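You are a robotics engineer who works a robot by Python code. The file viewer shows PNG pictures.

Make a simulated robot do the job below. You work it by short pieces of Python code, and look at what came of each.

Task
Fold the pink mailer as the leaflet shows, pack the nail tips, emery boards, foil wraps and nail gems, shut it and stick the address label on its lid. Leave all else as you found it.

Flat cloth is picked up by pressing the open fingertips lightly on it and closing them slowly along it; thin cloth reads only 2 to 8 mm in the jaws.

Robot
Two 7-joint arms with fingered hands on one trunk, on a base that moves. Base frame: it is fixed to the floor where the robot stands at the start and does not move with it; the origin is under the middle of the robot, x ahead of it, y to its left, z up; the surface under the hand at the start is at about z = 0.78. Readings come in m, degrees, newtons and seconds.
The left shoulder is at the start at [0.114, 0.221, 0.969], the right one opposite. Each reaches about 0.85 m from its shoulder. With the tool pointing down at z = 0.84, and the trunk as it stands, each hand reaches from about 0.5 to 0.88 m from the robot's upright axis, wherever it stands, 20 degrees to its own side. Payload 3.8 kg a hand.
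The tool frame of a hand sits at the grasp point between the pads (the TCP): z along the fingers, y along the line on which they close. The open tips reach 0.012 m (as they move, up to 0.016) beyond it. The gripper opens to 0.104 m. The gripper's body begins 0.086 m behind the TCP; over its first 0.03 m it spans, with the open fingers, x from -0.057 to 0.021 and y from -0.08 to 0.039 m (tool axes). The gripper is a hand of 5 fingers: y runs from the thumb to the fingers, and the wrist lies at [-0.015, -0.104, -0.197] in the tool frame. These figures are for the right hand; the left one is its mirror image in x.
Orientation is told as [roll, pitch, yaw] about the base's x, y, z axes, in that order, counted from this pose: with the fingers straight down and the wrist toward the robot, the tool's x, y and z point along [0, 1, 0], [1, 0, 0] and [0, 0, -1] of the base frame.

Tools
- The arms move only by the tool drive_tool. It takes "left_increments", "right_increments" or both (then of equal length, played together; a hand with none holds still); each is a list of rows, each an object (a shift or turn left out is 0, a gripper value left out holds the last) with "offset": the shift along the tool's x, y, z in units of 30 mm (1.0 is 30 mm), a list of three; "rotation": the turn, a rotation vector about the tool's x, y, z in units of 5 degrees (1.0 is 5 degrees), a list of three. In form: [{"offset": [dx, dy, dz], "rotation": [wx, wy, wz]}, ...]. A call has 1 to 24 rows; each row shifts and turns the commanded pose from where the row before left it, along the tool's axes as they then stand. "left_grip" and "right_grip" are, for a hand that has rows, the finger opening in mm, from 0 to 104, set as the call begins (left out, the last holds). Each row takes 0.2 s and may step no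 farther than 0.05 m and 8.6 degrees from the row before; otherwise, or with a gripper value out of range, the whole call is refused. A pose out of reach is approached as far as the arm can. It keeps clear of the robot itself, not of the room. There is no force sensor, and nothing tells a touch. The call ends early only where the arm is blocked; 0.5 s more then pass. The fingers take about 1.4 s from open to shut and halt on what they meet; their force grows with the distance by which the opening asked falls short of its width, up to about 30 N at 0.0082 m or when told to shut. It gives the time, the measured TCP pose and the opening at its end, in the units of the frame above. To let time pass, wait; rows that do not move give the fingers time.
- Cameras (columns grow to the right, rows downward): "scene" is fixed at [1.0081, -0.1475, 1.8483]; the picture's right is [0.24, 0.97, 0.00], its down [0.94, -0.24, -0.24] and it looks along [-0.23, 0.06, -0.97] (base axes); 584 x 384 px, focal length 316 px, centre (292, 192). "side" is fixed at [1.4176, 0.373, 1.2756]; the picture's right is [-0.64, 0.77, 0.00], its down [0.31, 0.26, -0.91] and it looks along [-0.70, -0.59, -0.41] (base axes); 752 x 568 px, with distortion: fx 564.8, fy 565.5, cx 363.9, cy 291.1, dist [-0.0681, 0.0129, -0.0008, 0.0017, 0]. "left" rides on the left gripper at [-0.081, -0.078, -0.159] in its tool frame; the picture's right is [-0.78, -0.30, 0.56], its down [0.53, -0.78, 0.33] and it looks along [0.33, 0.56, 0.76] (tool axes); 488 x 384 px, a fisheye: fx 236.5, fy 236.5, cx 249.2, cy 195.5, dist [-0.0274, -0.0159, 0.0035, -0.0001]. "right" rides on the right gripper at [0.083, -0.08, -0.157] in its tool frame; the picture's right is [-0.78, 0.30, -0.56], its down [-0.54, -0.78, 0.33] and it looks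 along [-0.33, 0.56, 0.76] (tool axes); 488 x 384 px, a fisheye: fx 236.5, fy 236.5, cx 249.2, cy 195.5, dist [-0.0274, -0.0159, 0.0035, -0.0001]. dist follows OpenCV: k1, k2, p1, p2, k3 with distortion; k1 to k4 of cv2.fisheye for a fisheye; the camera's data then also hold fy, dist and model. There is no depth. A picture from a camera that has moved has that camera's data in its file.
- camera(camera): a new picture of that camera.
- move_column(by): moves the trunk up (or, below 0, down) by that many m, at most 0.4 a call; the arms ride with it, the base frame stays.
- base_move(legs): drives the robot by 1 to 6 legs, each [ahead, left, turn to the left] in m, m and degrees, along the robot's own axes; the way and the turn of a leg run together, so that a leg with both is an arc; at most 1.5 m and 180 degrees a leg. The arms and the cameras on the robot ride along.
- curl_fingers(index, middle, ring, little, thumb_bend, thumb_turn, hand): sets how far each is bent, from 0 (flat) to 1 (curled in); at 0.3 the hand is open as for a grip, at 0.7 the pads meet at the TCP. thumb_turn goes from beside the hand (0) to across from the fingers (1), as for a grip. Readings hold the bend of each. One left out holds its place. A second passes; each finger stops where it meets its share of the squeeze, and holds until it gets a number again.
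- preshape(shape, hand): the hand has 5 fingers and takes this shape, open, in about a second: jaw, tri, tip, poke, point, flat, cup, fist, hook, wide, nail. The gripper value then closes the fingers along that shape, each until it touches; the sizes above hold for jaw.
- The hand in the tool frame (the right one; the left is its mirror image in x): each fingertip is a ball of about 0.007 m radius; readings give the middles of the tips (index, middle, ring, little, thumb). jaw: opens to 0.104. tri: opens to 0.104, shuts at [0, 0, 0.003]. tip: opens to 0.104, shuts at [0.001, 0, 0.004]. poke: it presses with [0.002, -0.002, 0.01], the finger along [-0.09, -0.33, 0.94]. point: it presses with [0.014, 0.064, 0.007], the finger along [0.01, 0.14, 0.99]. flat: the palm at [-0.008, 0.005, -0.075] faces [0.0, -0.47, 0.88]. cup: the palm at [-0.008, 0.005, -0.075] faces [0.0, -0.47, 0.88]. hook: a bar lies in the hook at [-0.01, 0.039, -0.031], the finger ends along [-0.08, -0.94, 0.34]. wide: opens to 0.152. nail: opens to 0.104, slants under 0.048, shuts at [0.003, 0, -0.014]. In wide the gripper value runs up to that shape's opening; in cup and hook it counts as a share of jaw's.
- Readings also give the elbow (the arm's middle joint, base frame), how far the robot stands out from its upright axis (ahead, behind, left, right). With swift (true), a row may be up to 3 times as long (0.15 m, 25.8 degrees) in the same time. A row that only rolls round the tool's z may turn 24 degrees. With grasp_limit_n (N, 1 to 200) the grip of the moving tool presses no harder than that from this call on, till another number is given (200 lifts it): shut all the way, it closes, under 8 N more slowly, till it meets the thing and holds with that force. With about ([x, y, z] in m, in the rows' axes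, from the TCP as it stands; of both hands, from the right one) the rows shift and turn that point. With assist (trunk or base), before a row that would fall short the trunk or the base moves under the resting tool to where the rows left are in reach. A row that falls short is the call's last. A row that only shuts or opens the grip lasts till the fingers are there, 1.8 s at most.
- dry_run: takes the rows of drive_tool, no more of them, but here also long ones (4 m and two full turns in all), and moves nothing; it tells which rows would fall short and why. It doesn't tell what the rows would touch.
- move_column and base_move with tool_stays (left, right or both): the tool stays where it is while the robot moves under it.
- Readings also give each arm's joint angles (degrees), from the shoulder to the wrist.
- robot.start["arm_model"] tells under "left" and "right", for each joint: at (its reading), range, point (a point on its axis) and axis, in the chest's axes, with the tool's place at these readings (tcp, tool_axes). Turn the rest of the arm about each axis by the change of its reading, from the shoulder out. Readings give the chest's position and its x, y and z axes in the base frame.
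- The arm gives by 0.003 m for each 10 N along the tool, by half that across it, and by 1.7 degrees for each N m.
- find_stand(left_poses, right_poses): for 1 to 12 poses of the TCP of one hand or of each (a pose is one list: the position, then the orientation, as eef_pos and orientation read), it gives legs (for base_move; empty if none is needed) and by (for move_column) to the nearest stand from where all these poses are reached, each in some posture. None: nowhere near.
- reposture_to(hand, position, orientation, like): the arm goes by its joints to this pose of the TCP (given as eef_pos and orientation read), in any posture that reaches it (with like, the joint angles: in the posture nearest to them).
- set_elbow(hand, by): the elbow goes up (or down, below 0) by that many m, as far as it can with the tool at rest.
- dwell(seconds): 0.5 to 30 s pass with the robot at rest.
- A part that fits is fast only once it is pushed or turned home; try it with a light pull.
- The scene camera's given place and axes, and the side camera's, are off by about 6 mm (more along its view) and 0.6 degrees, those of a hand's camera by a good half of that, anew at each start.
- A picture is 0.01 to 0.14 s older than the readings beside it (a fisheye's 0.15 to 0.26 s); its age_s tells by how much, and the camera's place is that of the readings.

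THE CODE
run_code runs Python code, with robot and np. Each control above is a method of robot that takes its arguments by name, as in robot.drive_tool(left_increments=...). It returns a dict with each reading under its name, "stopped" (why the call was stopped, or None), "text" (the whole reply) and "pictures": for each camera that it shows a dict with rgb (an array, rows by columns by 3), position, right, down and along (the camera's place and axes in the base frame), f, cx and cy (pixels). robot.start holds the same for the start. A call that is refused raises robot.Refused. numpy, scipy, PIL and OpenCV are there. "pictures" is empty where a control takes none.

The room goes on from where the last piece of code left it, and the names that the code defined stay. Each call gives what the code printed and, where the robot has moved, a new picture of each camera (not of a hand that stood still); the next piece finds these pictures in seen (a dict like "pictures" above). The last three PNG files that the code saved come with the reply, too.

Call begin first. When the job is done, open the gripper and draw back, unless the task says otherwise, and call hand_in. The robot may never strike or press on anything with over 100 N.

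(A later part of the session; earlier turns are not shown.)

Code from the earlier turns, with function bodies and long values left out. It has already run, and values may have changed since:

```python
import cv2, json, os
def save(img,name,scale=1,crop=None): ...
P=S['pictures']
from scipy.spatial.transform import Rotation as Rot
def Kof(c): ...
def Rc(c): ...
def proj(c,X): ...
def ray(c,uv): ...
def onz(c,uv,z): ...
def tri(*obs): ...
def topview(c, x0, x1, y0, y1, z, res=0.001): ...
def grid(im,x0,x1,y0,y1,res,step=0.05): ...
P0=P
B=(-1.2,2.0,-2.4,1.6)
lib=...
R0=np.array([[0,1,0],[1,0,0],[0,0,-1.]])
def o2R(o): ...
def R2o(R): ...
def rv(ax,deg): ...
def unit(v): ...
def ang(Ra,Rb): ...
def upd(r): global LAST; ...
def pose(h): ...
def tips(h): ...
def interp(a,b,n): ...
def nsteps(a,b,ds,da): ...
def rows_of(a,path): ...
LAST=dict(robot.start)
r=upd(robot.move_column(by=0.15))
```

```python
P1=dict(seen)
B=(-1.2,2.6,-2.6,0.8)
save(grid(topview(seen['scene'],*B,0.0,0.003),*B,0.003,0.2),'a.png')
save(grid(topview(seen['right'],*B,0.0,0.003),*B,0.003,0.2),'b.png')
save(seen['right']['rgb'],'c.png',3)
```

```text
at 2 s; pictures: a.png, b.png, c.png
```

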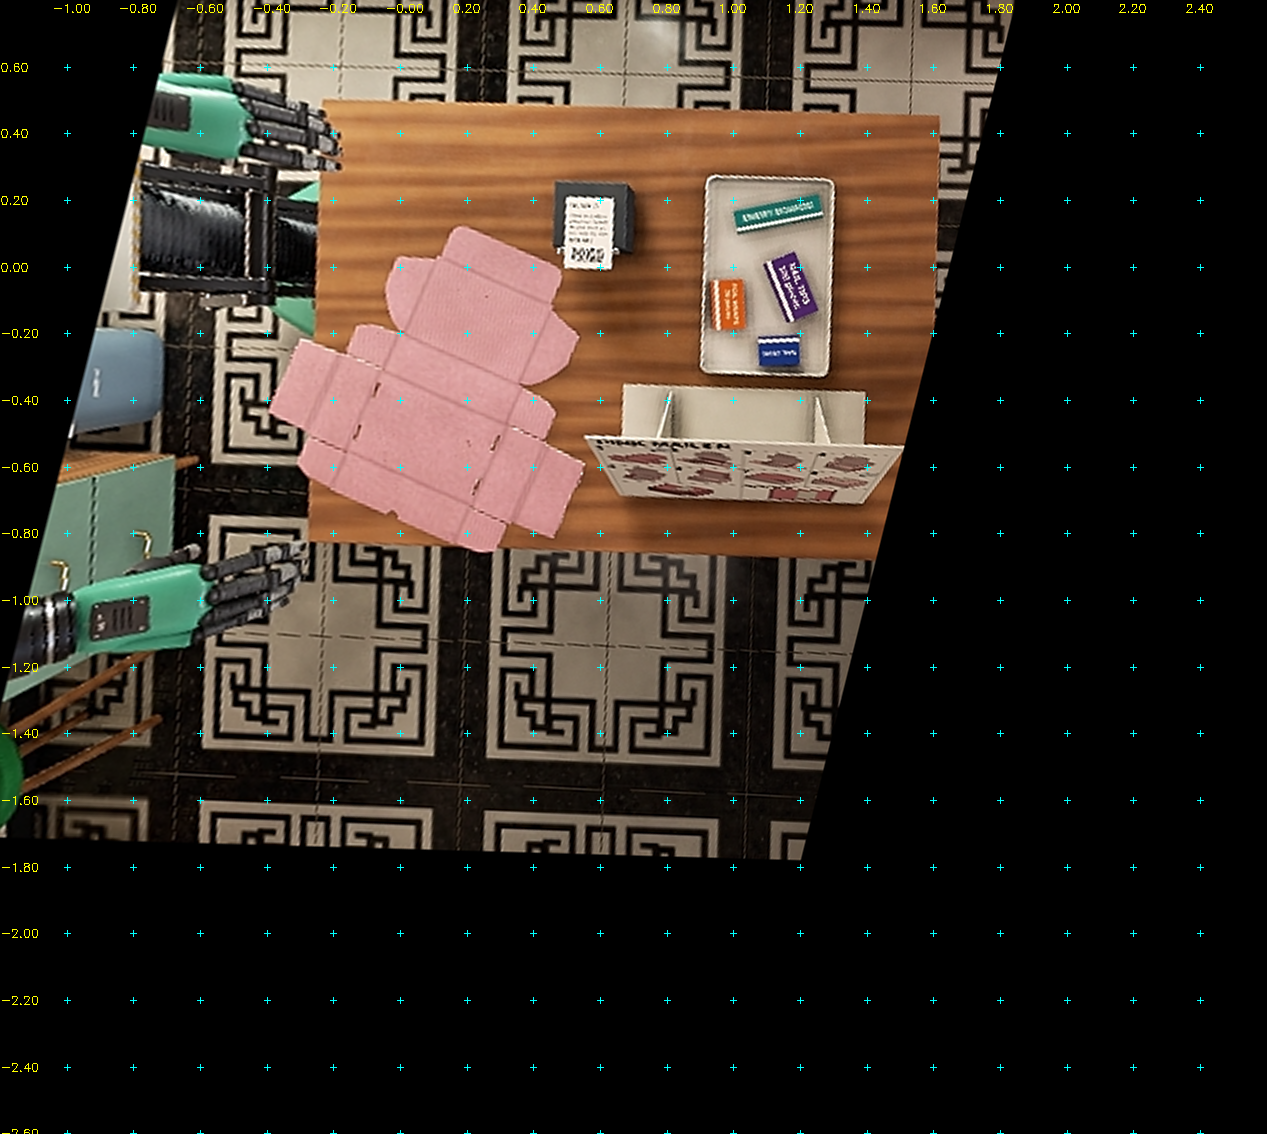

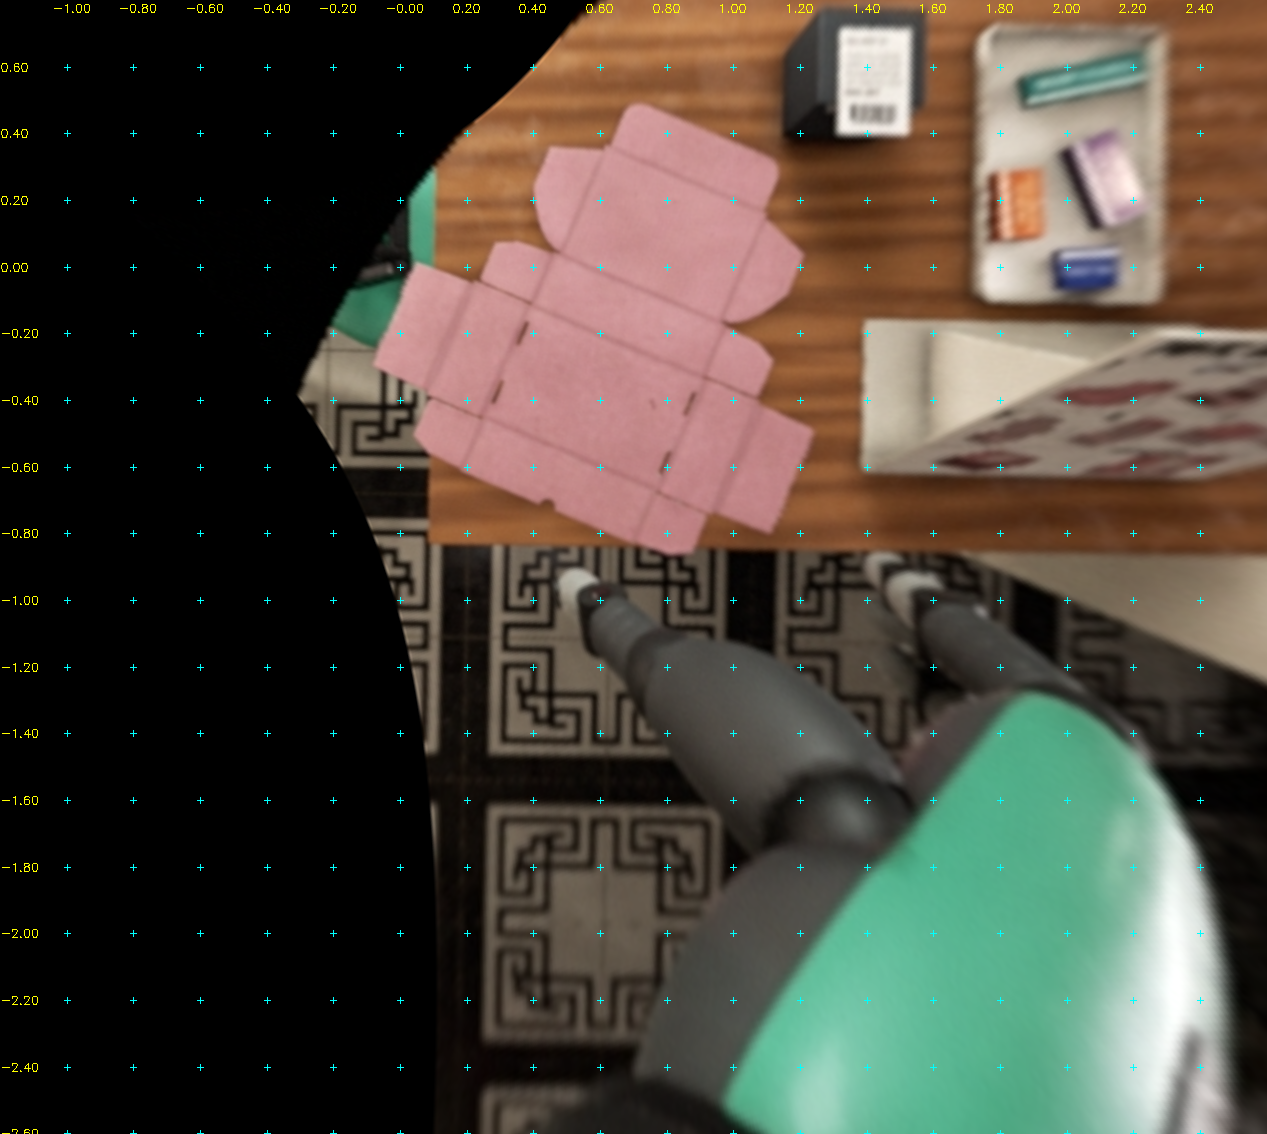

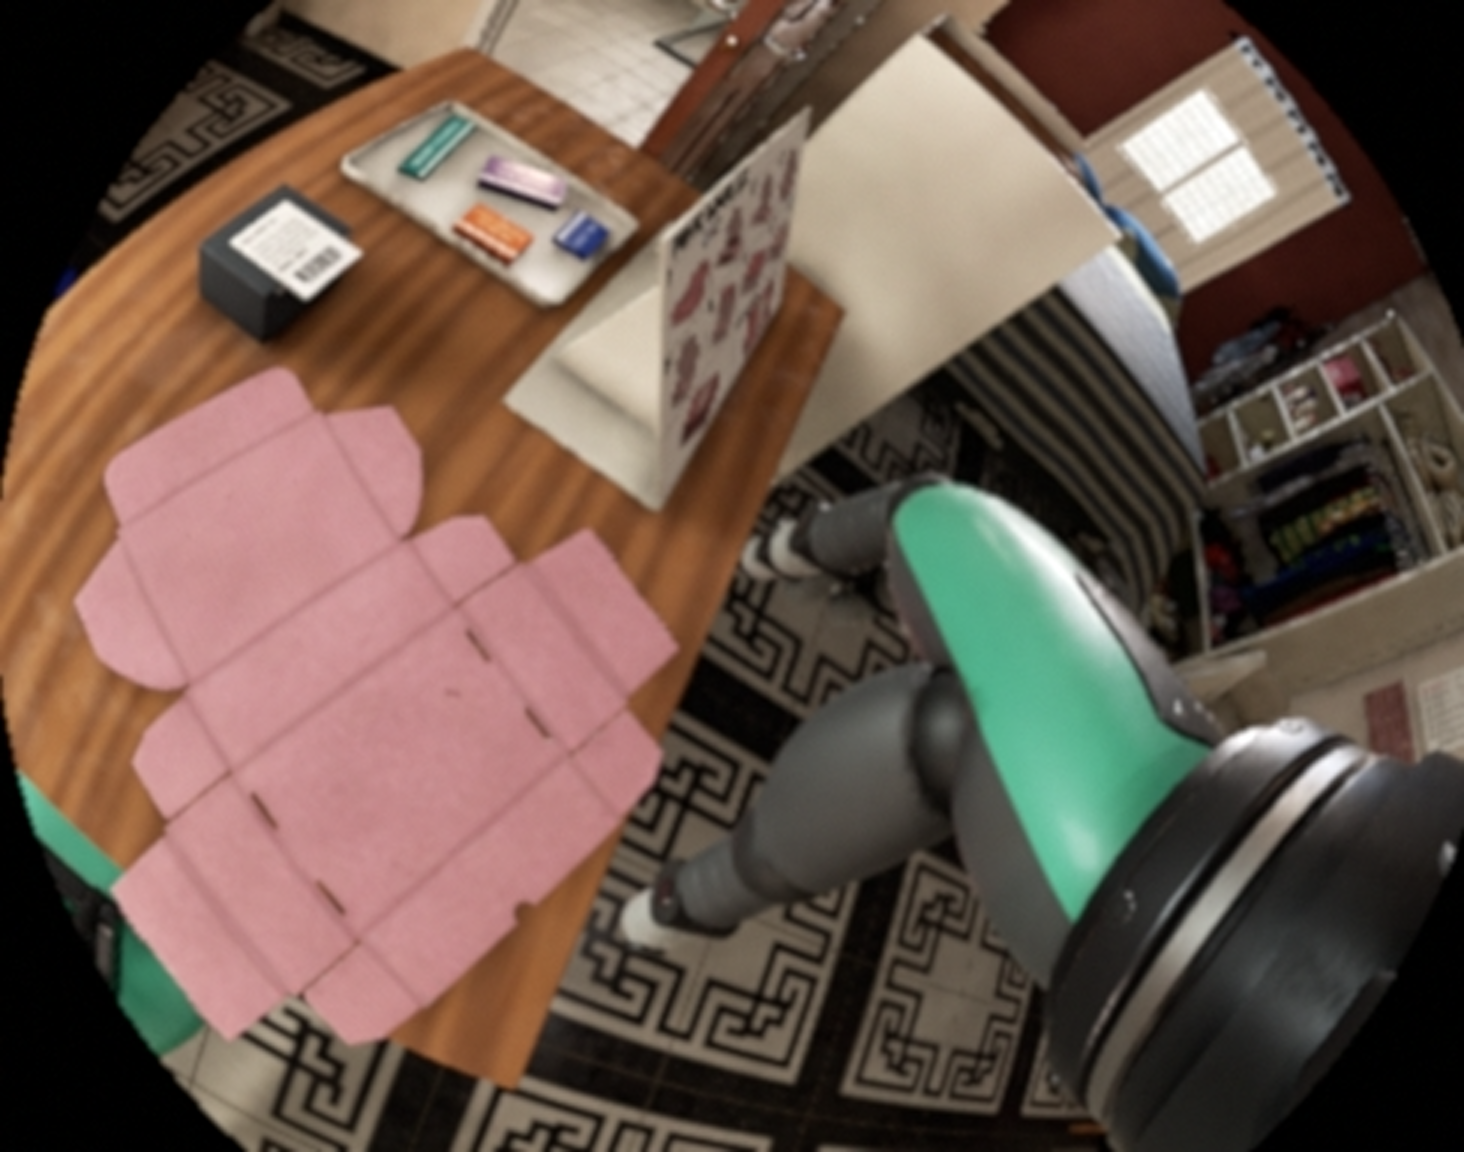

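```python
print(tri((P0['right'],(1190/3,190/3)),(P1['right'],(1120/3,240/3))))
r=upd(robot.base_move(legs=[[-0.14,0,0],[0,-0.6,0]])); print(r['text'])
```

```text
(array([ 1.403 , -0.7491,  1.1682]), [array([-0., -0.]), array([0., 0.])])
time_s: 7.5
left_eef_pos: [0.3661, -0.5766, 1.1855]
left_orientation: [0.0, 0.2, -0.3]
left_opening: 0.1036
left_shape: jaw
left_bend: [0.3, 0.3, 0.3, 0.3, 0.3, 0.97]
left_fingertips: [[-0.0065, 0.0578, 0.0027], [0.0112, 0.0588, 0.004], [0.0275, 0.0599, -0.0001], [0.0421, 0.0566, -0.0195], [-0.0003, -0.0591, 0.0019]]
left_joint angles: [100.7, 17.7, -51.8, 95.5, 56.6, -115.2, 58.9]
left_elbow: [0.195, -0.3136, 1.1773]
right_eef_pos: [0.3246, -1.0119, 1.1775]
right_orientation: [-0.1, 0.0, -0.1]
right_opening: 0.1036
right_shape: jaw
right_bend: [0.3, 0.3, 0.3, 0.3, 0.3, 0.97]
right_fingertips: [[0.0067, 0.0573, 0.0022], [-0.0116, 0.0596, 0.0045], [-0.0285, 0.0587, 0.0004], [-0.0435, 0.0568, -0.0187], [-0.0004, -0.0582, 0.0017]]
right_joint angles: [16.2, 109.9, 16.7, 102.0, 104.9, -73.6, 17.5]
right_elbow: [-0.0786, -1.0927, 1.2589]
trunk travel left (down, up): [-0.224, 0.232]
robot x, y, heading: [-0.1386, -0.5991, -0.5]
stands out: [0.583, 0.339, 0.362, 0.563]
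chest position: [-0.1286, -0.6001, 1.152]
chest axes: [[0.9899, -0.0045, -0.1418], [0.0045, 1.0, -0.0007], [0.1418, 0.0, 0.9899]]
at 7 s; pictures: scene, right, left, side
```

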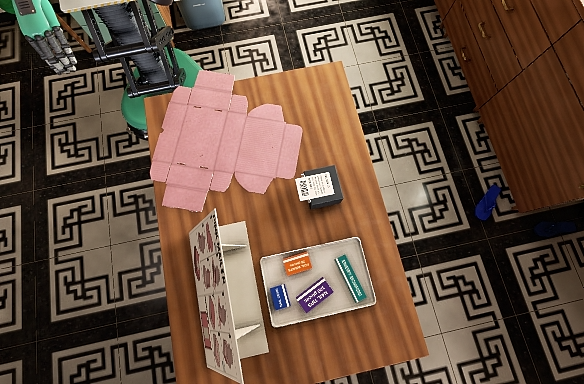

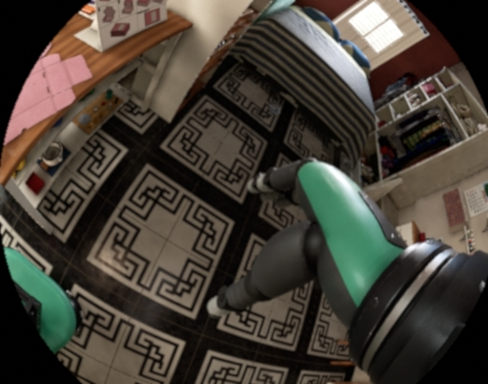

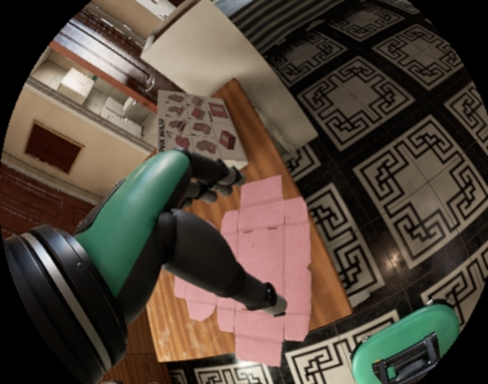

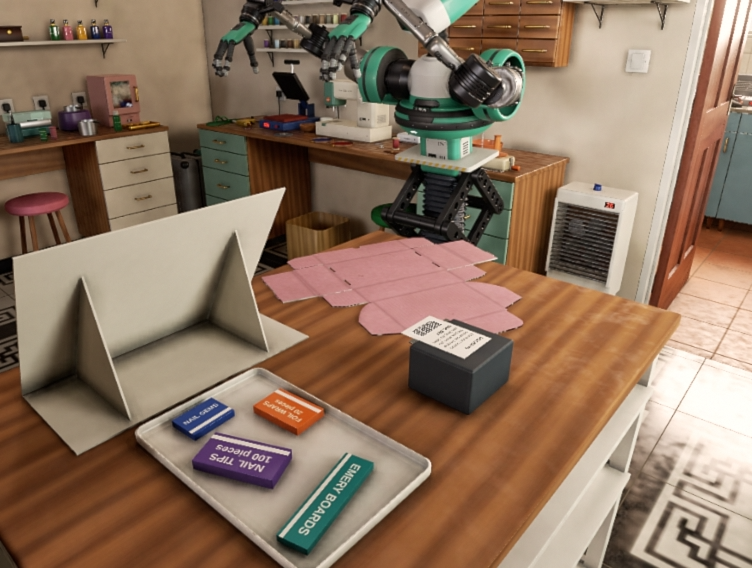

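```python
r=upd(robot.base_move(legs=[[0,-0.57,0],[0.6,0,0],[0,0,90.5],[0,-0.25,0]])); print(r['text'])
```

```text
time_s: 22.4
left_eef_pos: [0.6746, -0.6628, 1.1858]
left_orientation: [0.0, 0.2, 90.7]
left_opening: 0.1036
left_shape: jaw
left_bend: [0.3, 0.3, 0.3, 0.3, 0.3, 0.97]
left_fingertips: [[-0.0065, 0.0578, 0.0027], [0.0112, 0.0588, 0.004], [0.0275, 0.0599, -0.0001], [0.0421, 0.0566, -0.0195], [-0.0003, -0.0591, 0.0019]]
left_joint angles: [100.7, 17.7, -51.8, 95.5, 56.6, -115.2, 58.9]
left_elbow: [0.4123, -0.8382, 1.1762]
right_eef_pos: [1.1089, -0.6984, 1.1769]
right_orientation: [-0.1, 0.1, 90.7]
right_opening: 0.1036
right_shape: jaw
right_bend: [0.3, 0.3, 0.3, 0.3, 0.3, 0.97]
right_fingertips: [[0.0067, 0.0573, 0.0022], [-0.0116, 0.0596, 0.0045], [-0.0285, 0.0587, 0.0004], [-0.0435, 0.0568, -0.0187], [-0.0004, -0.0582, 0.0017]]
right_joint angles: [16.2, 109.9, 16.7, 102.0, 104.9, -73.6, 17.5]
right_elbow: [1.2, -1.1007, 1.2586]
trunk travel left (down, up): [-0.224, 0.232]
robot x, y, heading: [0.7039, -1.1698, 90.6]
stands out: [0.583, 0.356, 0.362, 0.563]
chest position: [0.7051, -1.1581, 1.1524]
chest axes: [[-0.0102, 0.9898, -0.1418], [-0.9999, -0.0103, -0.0005], [-0.0019, 0.1418, 0.9899]]
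at 22 s; pictures: scene, right, left, side
```

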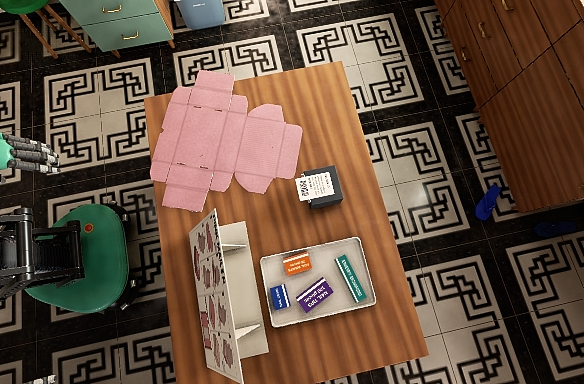

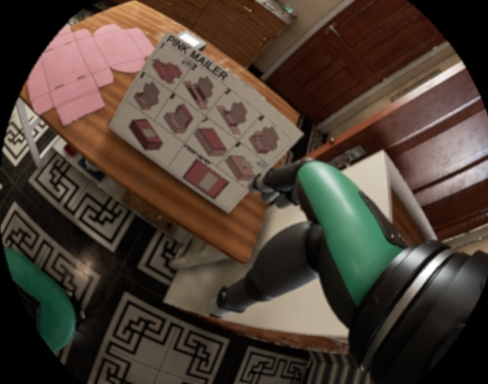

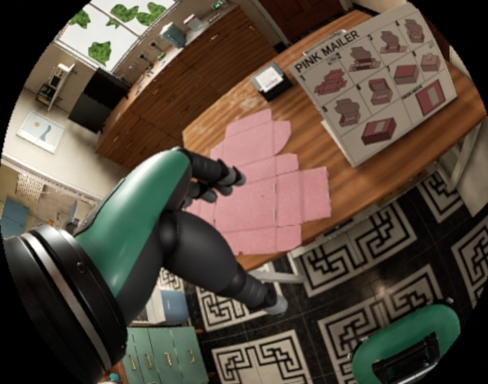

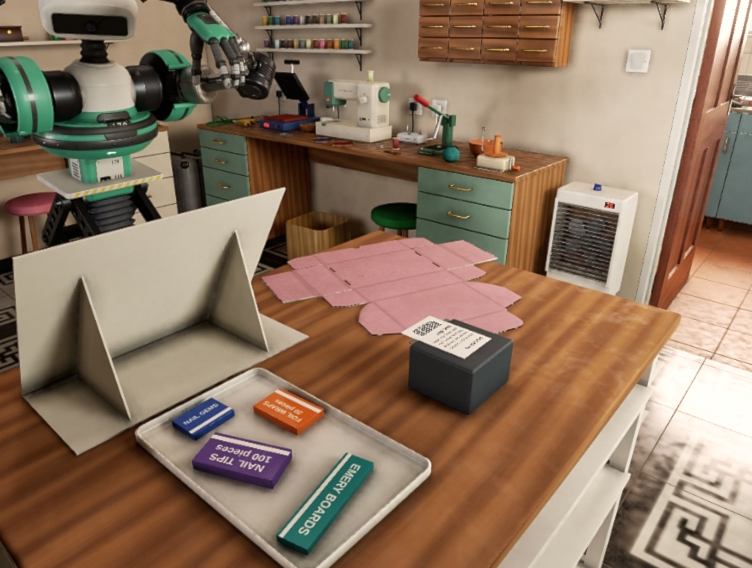

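```python
lib2=r'''
from scipy.optimize import least_squares
AM=robot.start['arm_model']
def _rod(a,t):
    x,y,z=a; c=np.cos(t); s=np.sin(t); C=1-c
    return np.array([[c+x*x*C,x*y*C-z*s,x*z*C+y*s],[y*x*C+z*s,c+y*y*C,y*z*C-x*s],[z*x*C-y*s,z*y*C+x*s,c+z*z*C]])
AMn={}
for h in ('left','right'):
    m=AM[h]; Rt=Rot.from_matrix(np.array(m['tool_axes']).T).as_matrix()
    AMn[h]=dict(at=np.radians(m['at']),lo=np.radians(np.array(m['range'])[:,0]),hi=np.radians(np.array(m['range'])[:,1]),pt=np.array(m['point']),ax=np.array([unit(a) for a in m['axis']]),tcp=np.array(m['tcp']),Rt=Rt)
def chest(): return np.array(LAST['chest position']),Rot.from_matrix(np.array(LAST['chest axes']).T).as_matrix()
def fk(h,q,ch=None,full=False):
    m=AMn[h]; t,R=ch if ch is not None else chest(); pts=[];axs=[]
    for i in range(7):
        pts.append(R@m['pt'][i]+t); axs.append(R@m['ax'][i])
        Ri=_rod(m['ax'][i],q[i]-m['at'][i]); t=t+R@(m['pt'][i]-Ri@m['pt'][i]); R=R@Ri
    p=R@m['tcp']+t; Rt=R@m['Rt']
    return (p,Rt,np.array(pts),np.array(axs)) if full else (p,Rt)
def rlog(R):
    w=np.array([R[2,1]-R[1,2],R[0,2]-R[2,0],R[1,0]-R[0,1]])/2; s=np.linalg.norm(w); c=(np.trace(R)-1)/2
    return w*(np.arctan2(s,c)/s) if s>1e-9 else w
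def ik(h,p,R,q0,ch=None,it=60,marg=3):
    m=AMn[h]; q=np.array(q0,float); ch=ch if ch is not None else chest()
    lo=m['lo']+np.radians(marg); hi=m['hi']-np.radians(marg); mid=(lo+hi)/2; hw=(hi-lo)/2
    q=np.clip(q,lo,hi)
    for k in range(it):
        pp,RR,pts,axs=fk(h,q,ch,True)
        e=np.r_[p-pp,0.25*rlog(R@RR.T)]
        J=np.r_[np.cross(axs,pp-pts).T,0.25*axs.T]
        if np.linalg.norm(e)<2e-4 and k>8: break
        g=-0.25*((q-mid)/hw)**5*(1 if k<it-15 else 0)
        w=np.ones(7)
        for _ in range(2):
            Jw=J*w; Jp=Jw.T@np.linalg.inv(Jw@Jw.T+1e-4*np.eye(6))
            dq=w*(Jp@e+(np.eye(7)-Jp@Jw)@g*(1 if k<8 else 0))
            bad=((q+dq>hi)&(q>hi-1e-4))|((q+dq<lo)&(q<lo+1e-4))
            if not bad.any(): break
            w[bad]=0
        dq*=min(1,0.35/max(1e-9,np.abs(dq).max())); q=np.clip(q+dq,lo,hi)
    pp,RR=fk(h,q,ch)
    return q,np.linalg.norm(p-pp),ang(R,RR)
def qnow(h): return np.radians(LAST[h+'_joint angles'])
def ikpath(h,path,q0=None,ch=None):
    q=qnow(h) if q0 is None else q0; out=[]
    for p,R in path:
        q,ep,er=ik(h,p,R,q,ch); out.append((q,ep,er))
    return out
CMD={h:pose(h) for h in ('left','right')}
def sync(h=None):
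    for k in (('left','right') if h is None else (h,)): CMD[k]=pose(k)
def mkpath(h,wps,ds=0.03,da=7,start=None):
    a=CMD[h] if start is None else start; path=[]
    for w in wps:
        b=(np.array(w[0],float) if w[0] is not None else a[0], w[1] if w[1] is not None else a[1])
        path+=interp(a,b,nsteps(a,b,w[2] if len(w)>2 else ds,da)); a=b
    return path
def report(hs):
    for h in hs:
        p,R=pose(h); print(' ',h,'pos',p,'ori',np.array(LAST[h+'_orientation']),'err mm',np.round((p-CMD[h][0])*1000,1),'deg %.1f'%ang(R,CMD[h][1]),'open',LAST[h+'_opening'],'q',np.round(LAST[h+'_joint angles']).astype(int))
def play(paths,grips={},verbose=True,**kw):
    n=max(len(p) for p in paths.values())
    paths={h:list(p)+[p[-1]]*(n-len(p)) for h,p in paths.items()}
    for i in range(0,n,24):
        args=dict(kw)
        for h,p in paths.items():
            args[h+'_increments']=rows_of(CMD[h],p[i:i+24])
            if i==0 and h in grips: args[h+'_grip']=float(grips[h])
        r=upd(robot.drive_tool(**args))
        for h,p in paths.items(): CMD[h]=p[i:i+24][-1]
        if r['stopped']:
            print('STOPPED:',r['stopped']); report(paths); 
            for h in paths: sync(h)
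            raise RuntimeError('stopped')
    if verbose: report(paths)
    return r
def go(h,*wps,ds=0.03,da=7,grip=None,**kw):
    return play({h:mkpath(h,wps,ds,da)},{} if grip is None else {h:grip},**kw)
def dry(h,*wps):
    path=mkpath(h,wps,0.08,15)
    print(robot.dry_run(**{h+'_increments':rows_of(CMD[h],path[:24])})['text'])
def cam(n):
    r=robot.camera(camera=n); upd(r); return r['pictures'][n]
'''
exec(lib2)
for h in ('left','right'):
    p,R=fk(h,qnow(h)); print(p,pose(h)[0],ang(R,pose(h)[1]))
P2=dict(seen)
save(seen['left']['rgb'],'a.png',5,(270,0,488,190))
save(seen['right']['rgb'],'b.png',5,(90,15,320,225))
```

```text
[ 0.6745 -0.6635  1.1874] [ 0.6746 -0.6628  1.1858] 0.12876397843457885
[ 1.1089 -0.6982  1.1782] [ 1.1089 -0.6984  1.1769] 0.09485518130840044
at 22 s; pictures: a.png, b.png
```

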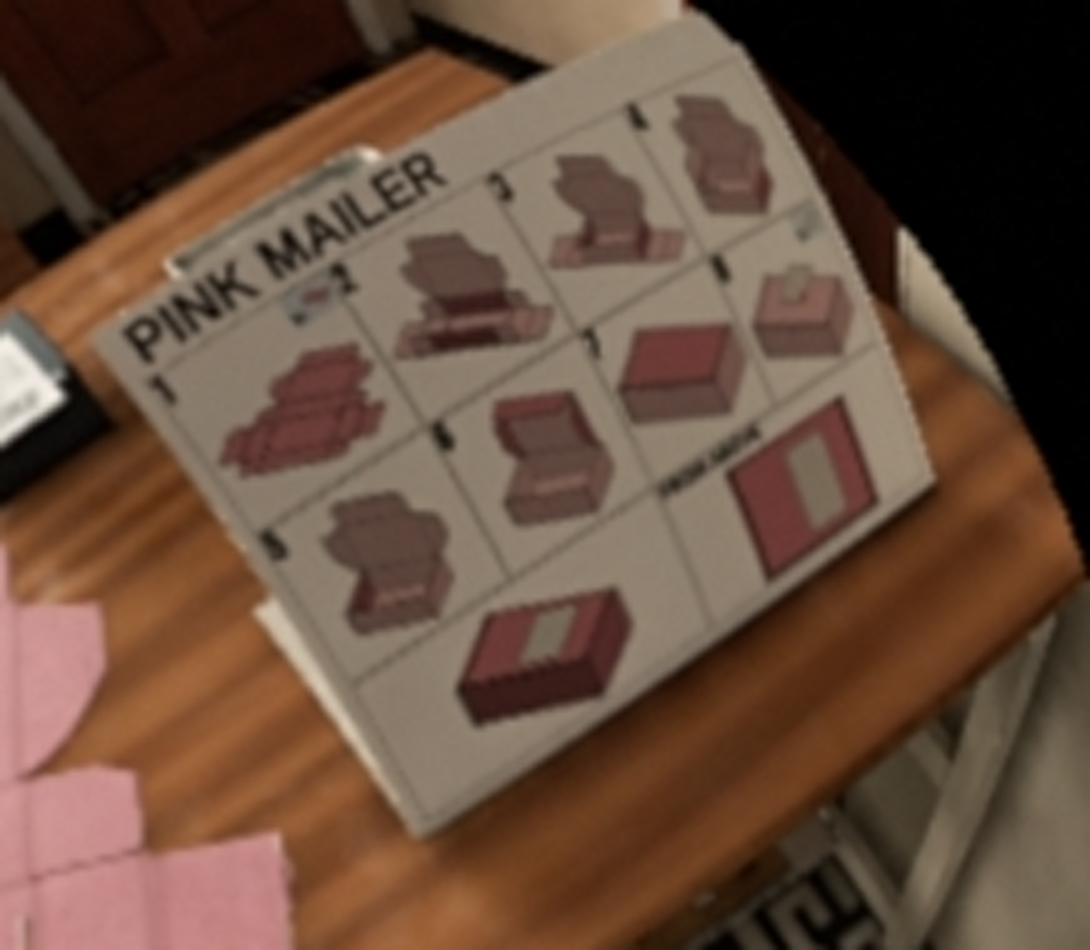

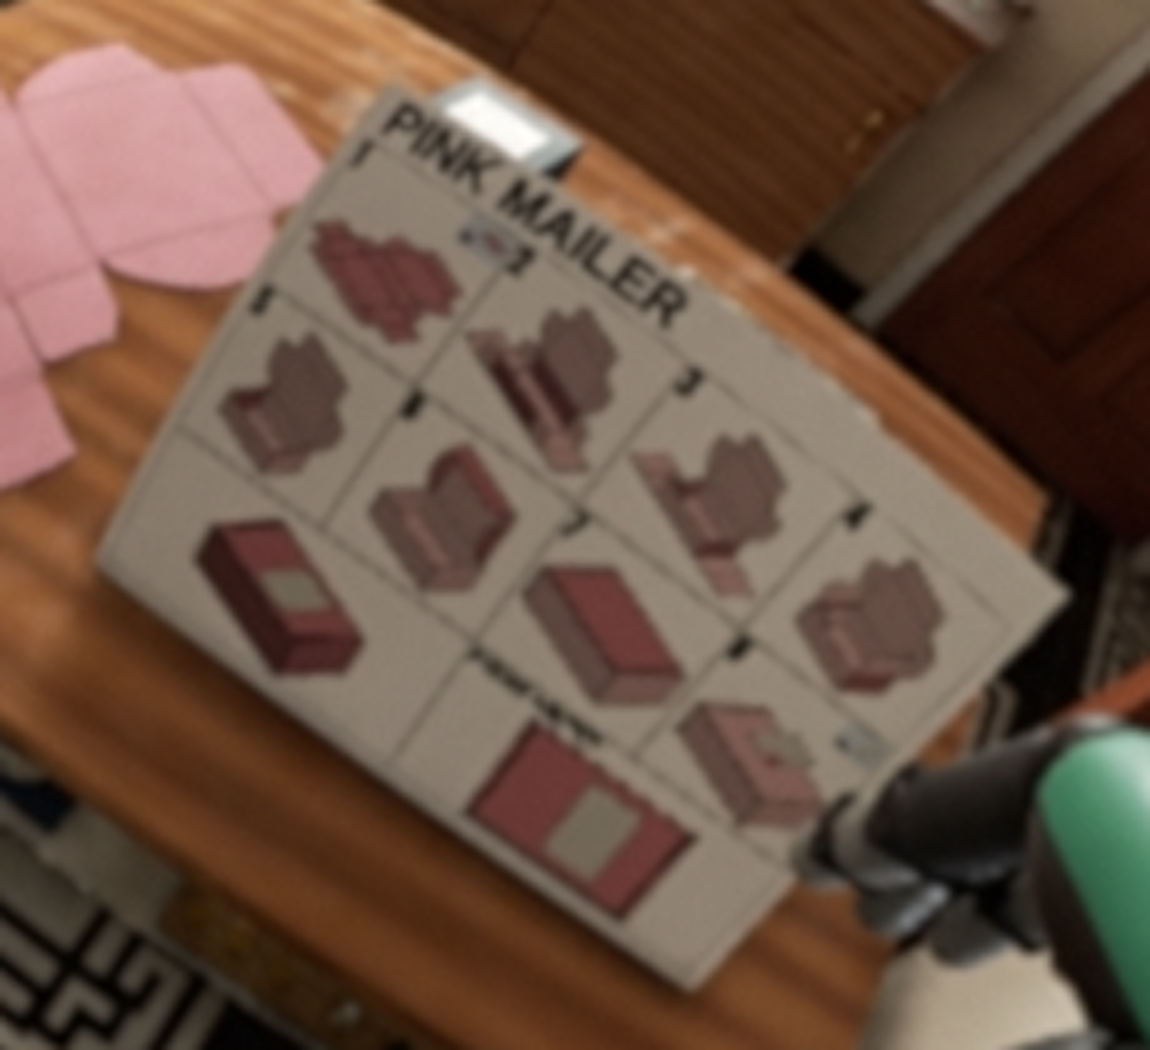

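```python
def px(u,v,s,o): return ((u+0.5)/s-0.5+o[0],(v+0.5)/s-0.5+o[1])
Lc,Rcam=P2['left'],P2['right']
TL=tri((Lc,px(88,335,5,(270,0))),(Rcam,px(390,82,5,(90,15))),(P2['scene'],px(340,633,4,(130,50))))
BL=tri((Lc,px(420,835,5,(270,0))),(Rcam,px(100,562,5,(90,15))),(P2['scene'],px(238,735,4,(130,50))))
BR=tri((Lc,px(935,485,5,(270,0))),(Rcam,px(690,992,5,(90,15))),(P2['scene'],px(310,1268,4,(130,50))))
TR=tri((Rcam,px(1072,597,5,(90,15))),(P2['scene'],px(452,1336,4,(130,50))),(P2['side'],(13,257)))
for a in (TL,BL,BR,TR): print(a)
CAMT={}
for h in ('left','right'):
    p,R=pose(h); c=P2[h]; CAMT[h]=(R.T@(c['position']-p),R.T@Rc(c).T); print(CAMT[h])
```

```text
(array([ 0.8113, -0.3053,  1.0416]), [array([1.5, 3.4]), array([ 2.3, -2.8]), array([0.1, 0.8])])
(array([ 0.8128, -0.4541,  0.7865]), [array([0.6, 1.7]), array([ 0.9, -1.6]), array([0.1, 0.5])])
(array([ 1.2236, -0.4682,  0.7927]), [array([0.2, 1.8]), array([ 2.1, -1. ]), array([-0.4, -0.1])])
(array([ 1.2236, -0.322 ,  1.0477]), [array([ 1.2, -2.2]), array([-2. , -0.7]), array([-2.3,  5. ])])
(array([-0.0807, -0.0784, -0.1569]), array([[-0.7765,  0.5346,  0.3337],
       [-0.296 , -0.7768,  0.5558],
       [ 0.5562,  0.3328,  0.7614]]))
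(array([ 0.083 , -0.0793, -0.1549]), array([[-0.7766, -0.5339, -0.3349],
       [ 0.2954, -0.7777,  0.5549],
       [-0.5566,  0.332 ,  0.7616]]))
at 22 s; pictures: none, as the robot has not moved
```

```python
upd(robot.preshape(shape='fist',hand='left'))
sync()
Rl=rv([1,0,0],22)@o2R([0,0,90])
wps=[([0.80,-0.58,1.05],Rl),([0.80,-0.48,0.94],Rl)]
print([(np.round(np.degrees(q)),round(a,4),round(b,1)) for q,a,b in ikpath('left',mkpath('left',wps))][::3])
dry('left',*wps)
go('left',*wps)
LF=[cam('left')]
def planeview(c,O,U,V,w,h,res):
    us=np.arange(0,w,res); vs=np.arange(0,h,res); UU,VV=np.meshgrid(us,vs)
    X=O+UU.reshape(-1,1)*U+VV.reshape(-1,1)*V
    uv=proj(c,X).reshape(UU.shape+(2,)).astype(np.float32)
    return cv2.remap(c['rgb'],uv[...,0],uv[...,1],cv2.INTER_CUBIC)
LU=unit(TR[0]-TL[0]); LV=unit(BL[0]-TL[0])
save(planeview(LF[-1],TL[0]-0.01*LU-0.01*LV,LU,LV,0.44,0.32,0.0003),'a.png')
```

```text
[(array([113.,  24., -72.,  97.,  68., -99.,  68.]), np.float64(0.0), np.float64(0.0)), (array([118.,  18., -90.,  97.,  61., -84.,  80.]), np.float64(0.0), np.float64(0.0)), (array([108.,   9., -93.,  90.,  41., -81.,  87.]), np.float64(0.0), np.float64(0.0)), (array([ 95.,   5., -89.,  76.,  29., -73.,  80.]), np.float64(0.0), np.float64(0.0))]
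every row is in reach
left fingertips at the last pose, as now bent (base frame): [[0.806, -0.506, 0.991], [0.79, -0.507, 0.989], [0.775, -0.511, 0.99], [0.762, -0.513, 0.993], [0.822, -0.468, 0.967]]
  left pos [ 0.8001 -0.4824  0.9403] ori [ -0.1 -21.7  90. ] err mm [ 0.1 -2.4  0.3] deg 0.3 open 0.0 q [ 88   0 -86  62  23 -65  75]
at 27 s; pictures: scene, left, side, a.png
```

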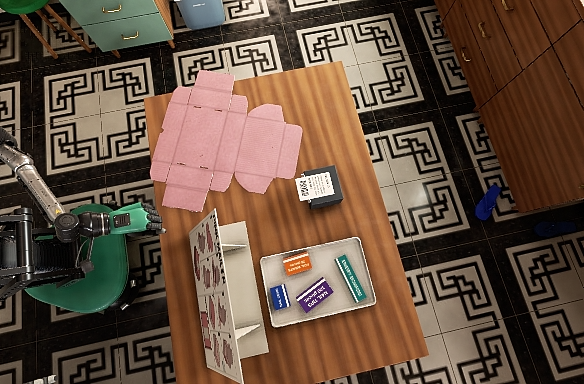

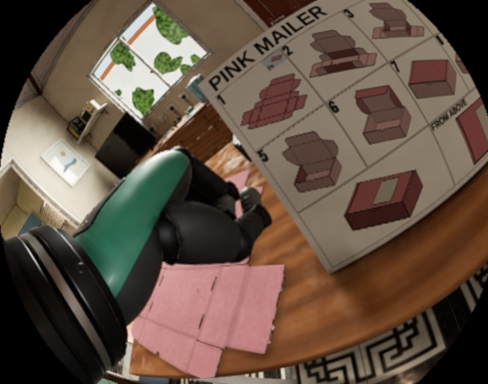

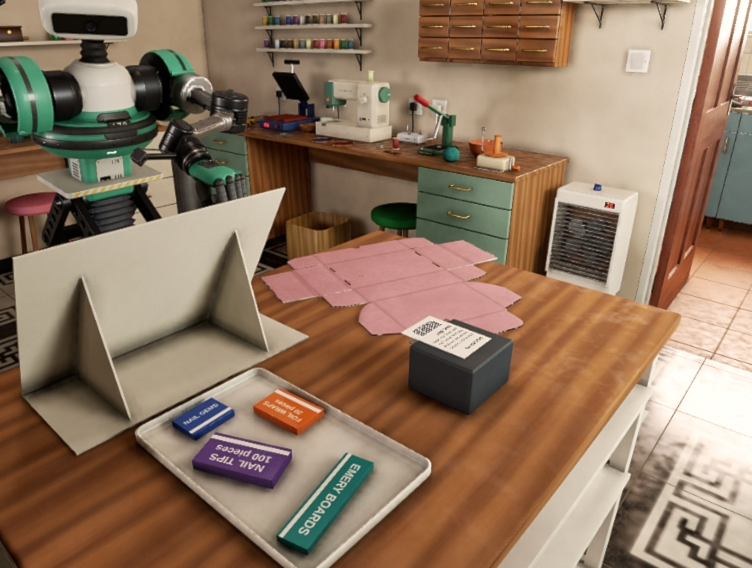

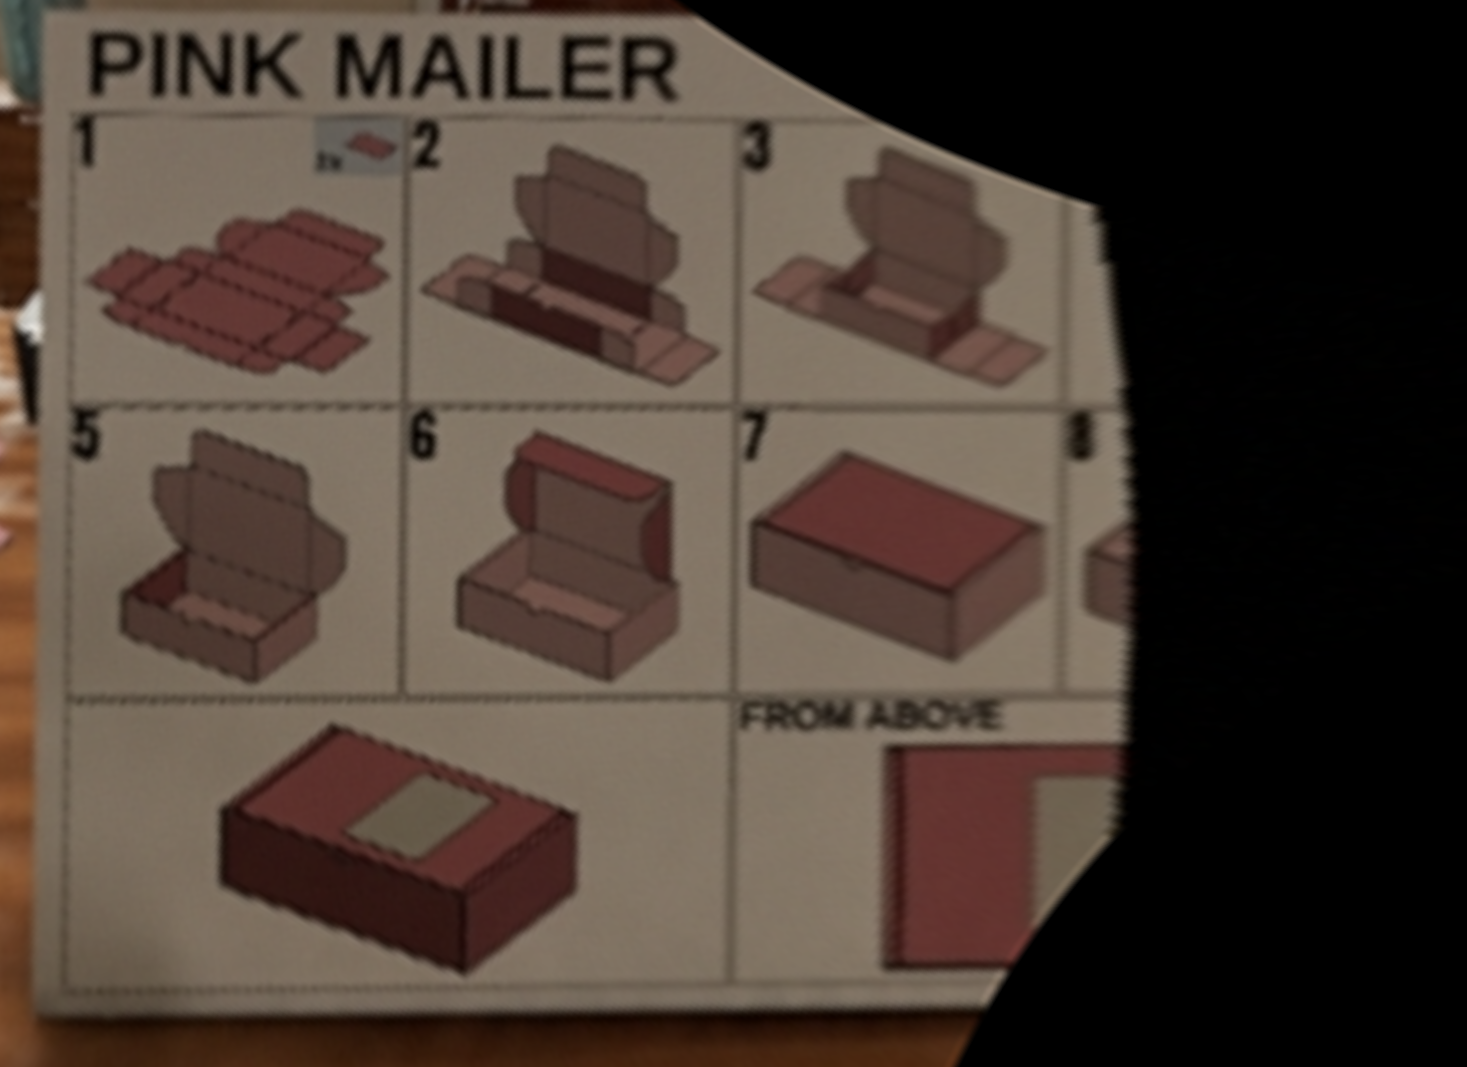

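```python
go('left',([0.85,-0.50,0.96],Rl))
r=upd(robot.base_move(legs=[[0,-0.14,0]])); sync(); report(['left','right'])
go('left',([1.0,-0.485,0.96],None))
LF.append(cam('left'))
save(planeview(LF[-1],TL[0]-0.01*LU-0.01*LV,LU,LV,0.44,0.32,0.0003),'a.png')
```

```text
left pos [ 0.8512 -0.4996  0.9606] ori [  0.  -22.   90.1] err mm [1.2 0.4 0.6] deg 0.1 open 0.0 q [ 89  -8 -84  57  22 -69  75]
  left pos [ 0.9895 -0.4983  0.9604] ori [ -0.1 -22.   90.1] err mm [0. 0. 0.] deg 0.0 open 0.0 q [ 89  -8 -84  58  22 -69  75]
  right pos [ 1.2482 -0.6955  1.1782] ori [-0.1  0.1 90.7] err mm [0. 0. 0.] deg 0.0 open 0.1036 q [ 16 110  17 102 105 -74  18]
  left pos [ 1.0023 -0.4862  0.9614] ori [ -0.1 -21.8  90.1] err mm [ 2.3 -1.2  1.4] deg 0.2 open 0.0 q [ 89 -13 -84  49  23 -66  73]
at 31 s; pictures: scene, right, left, side, a.png
```

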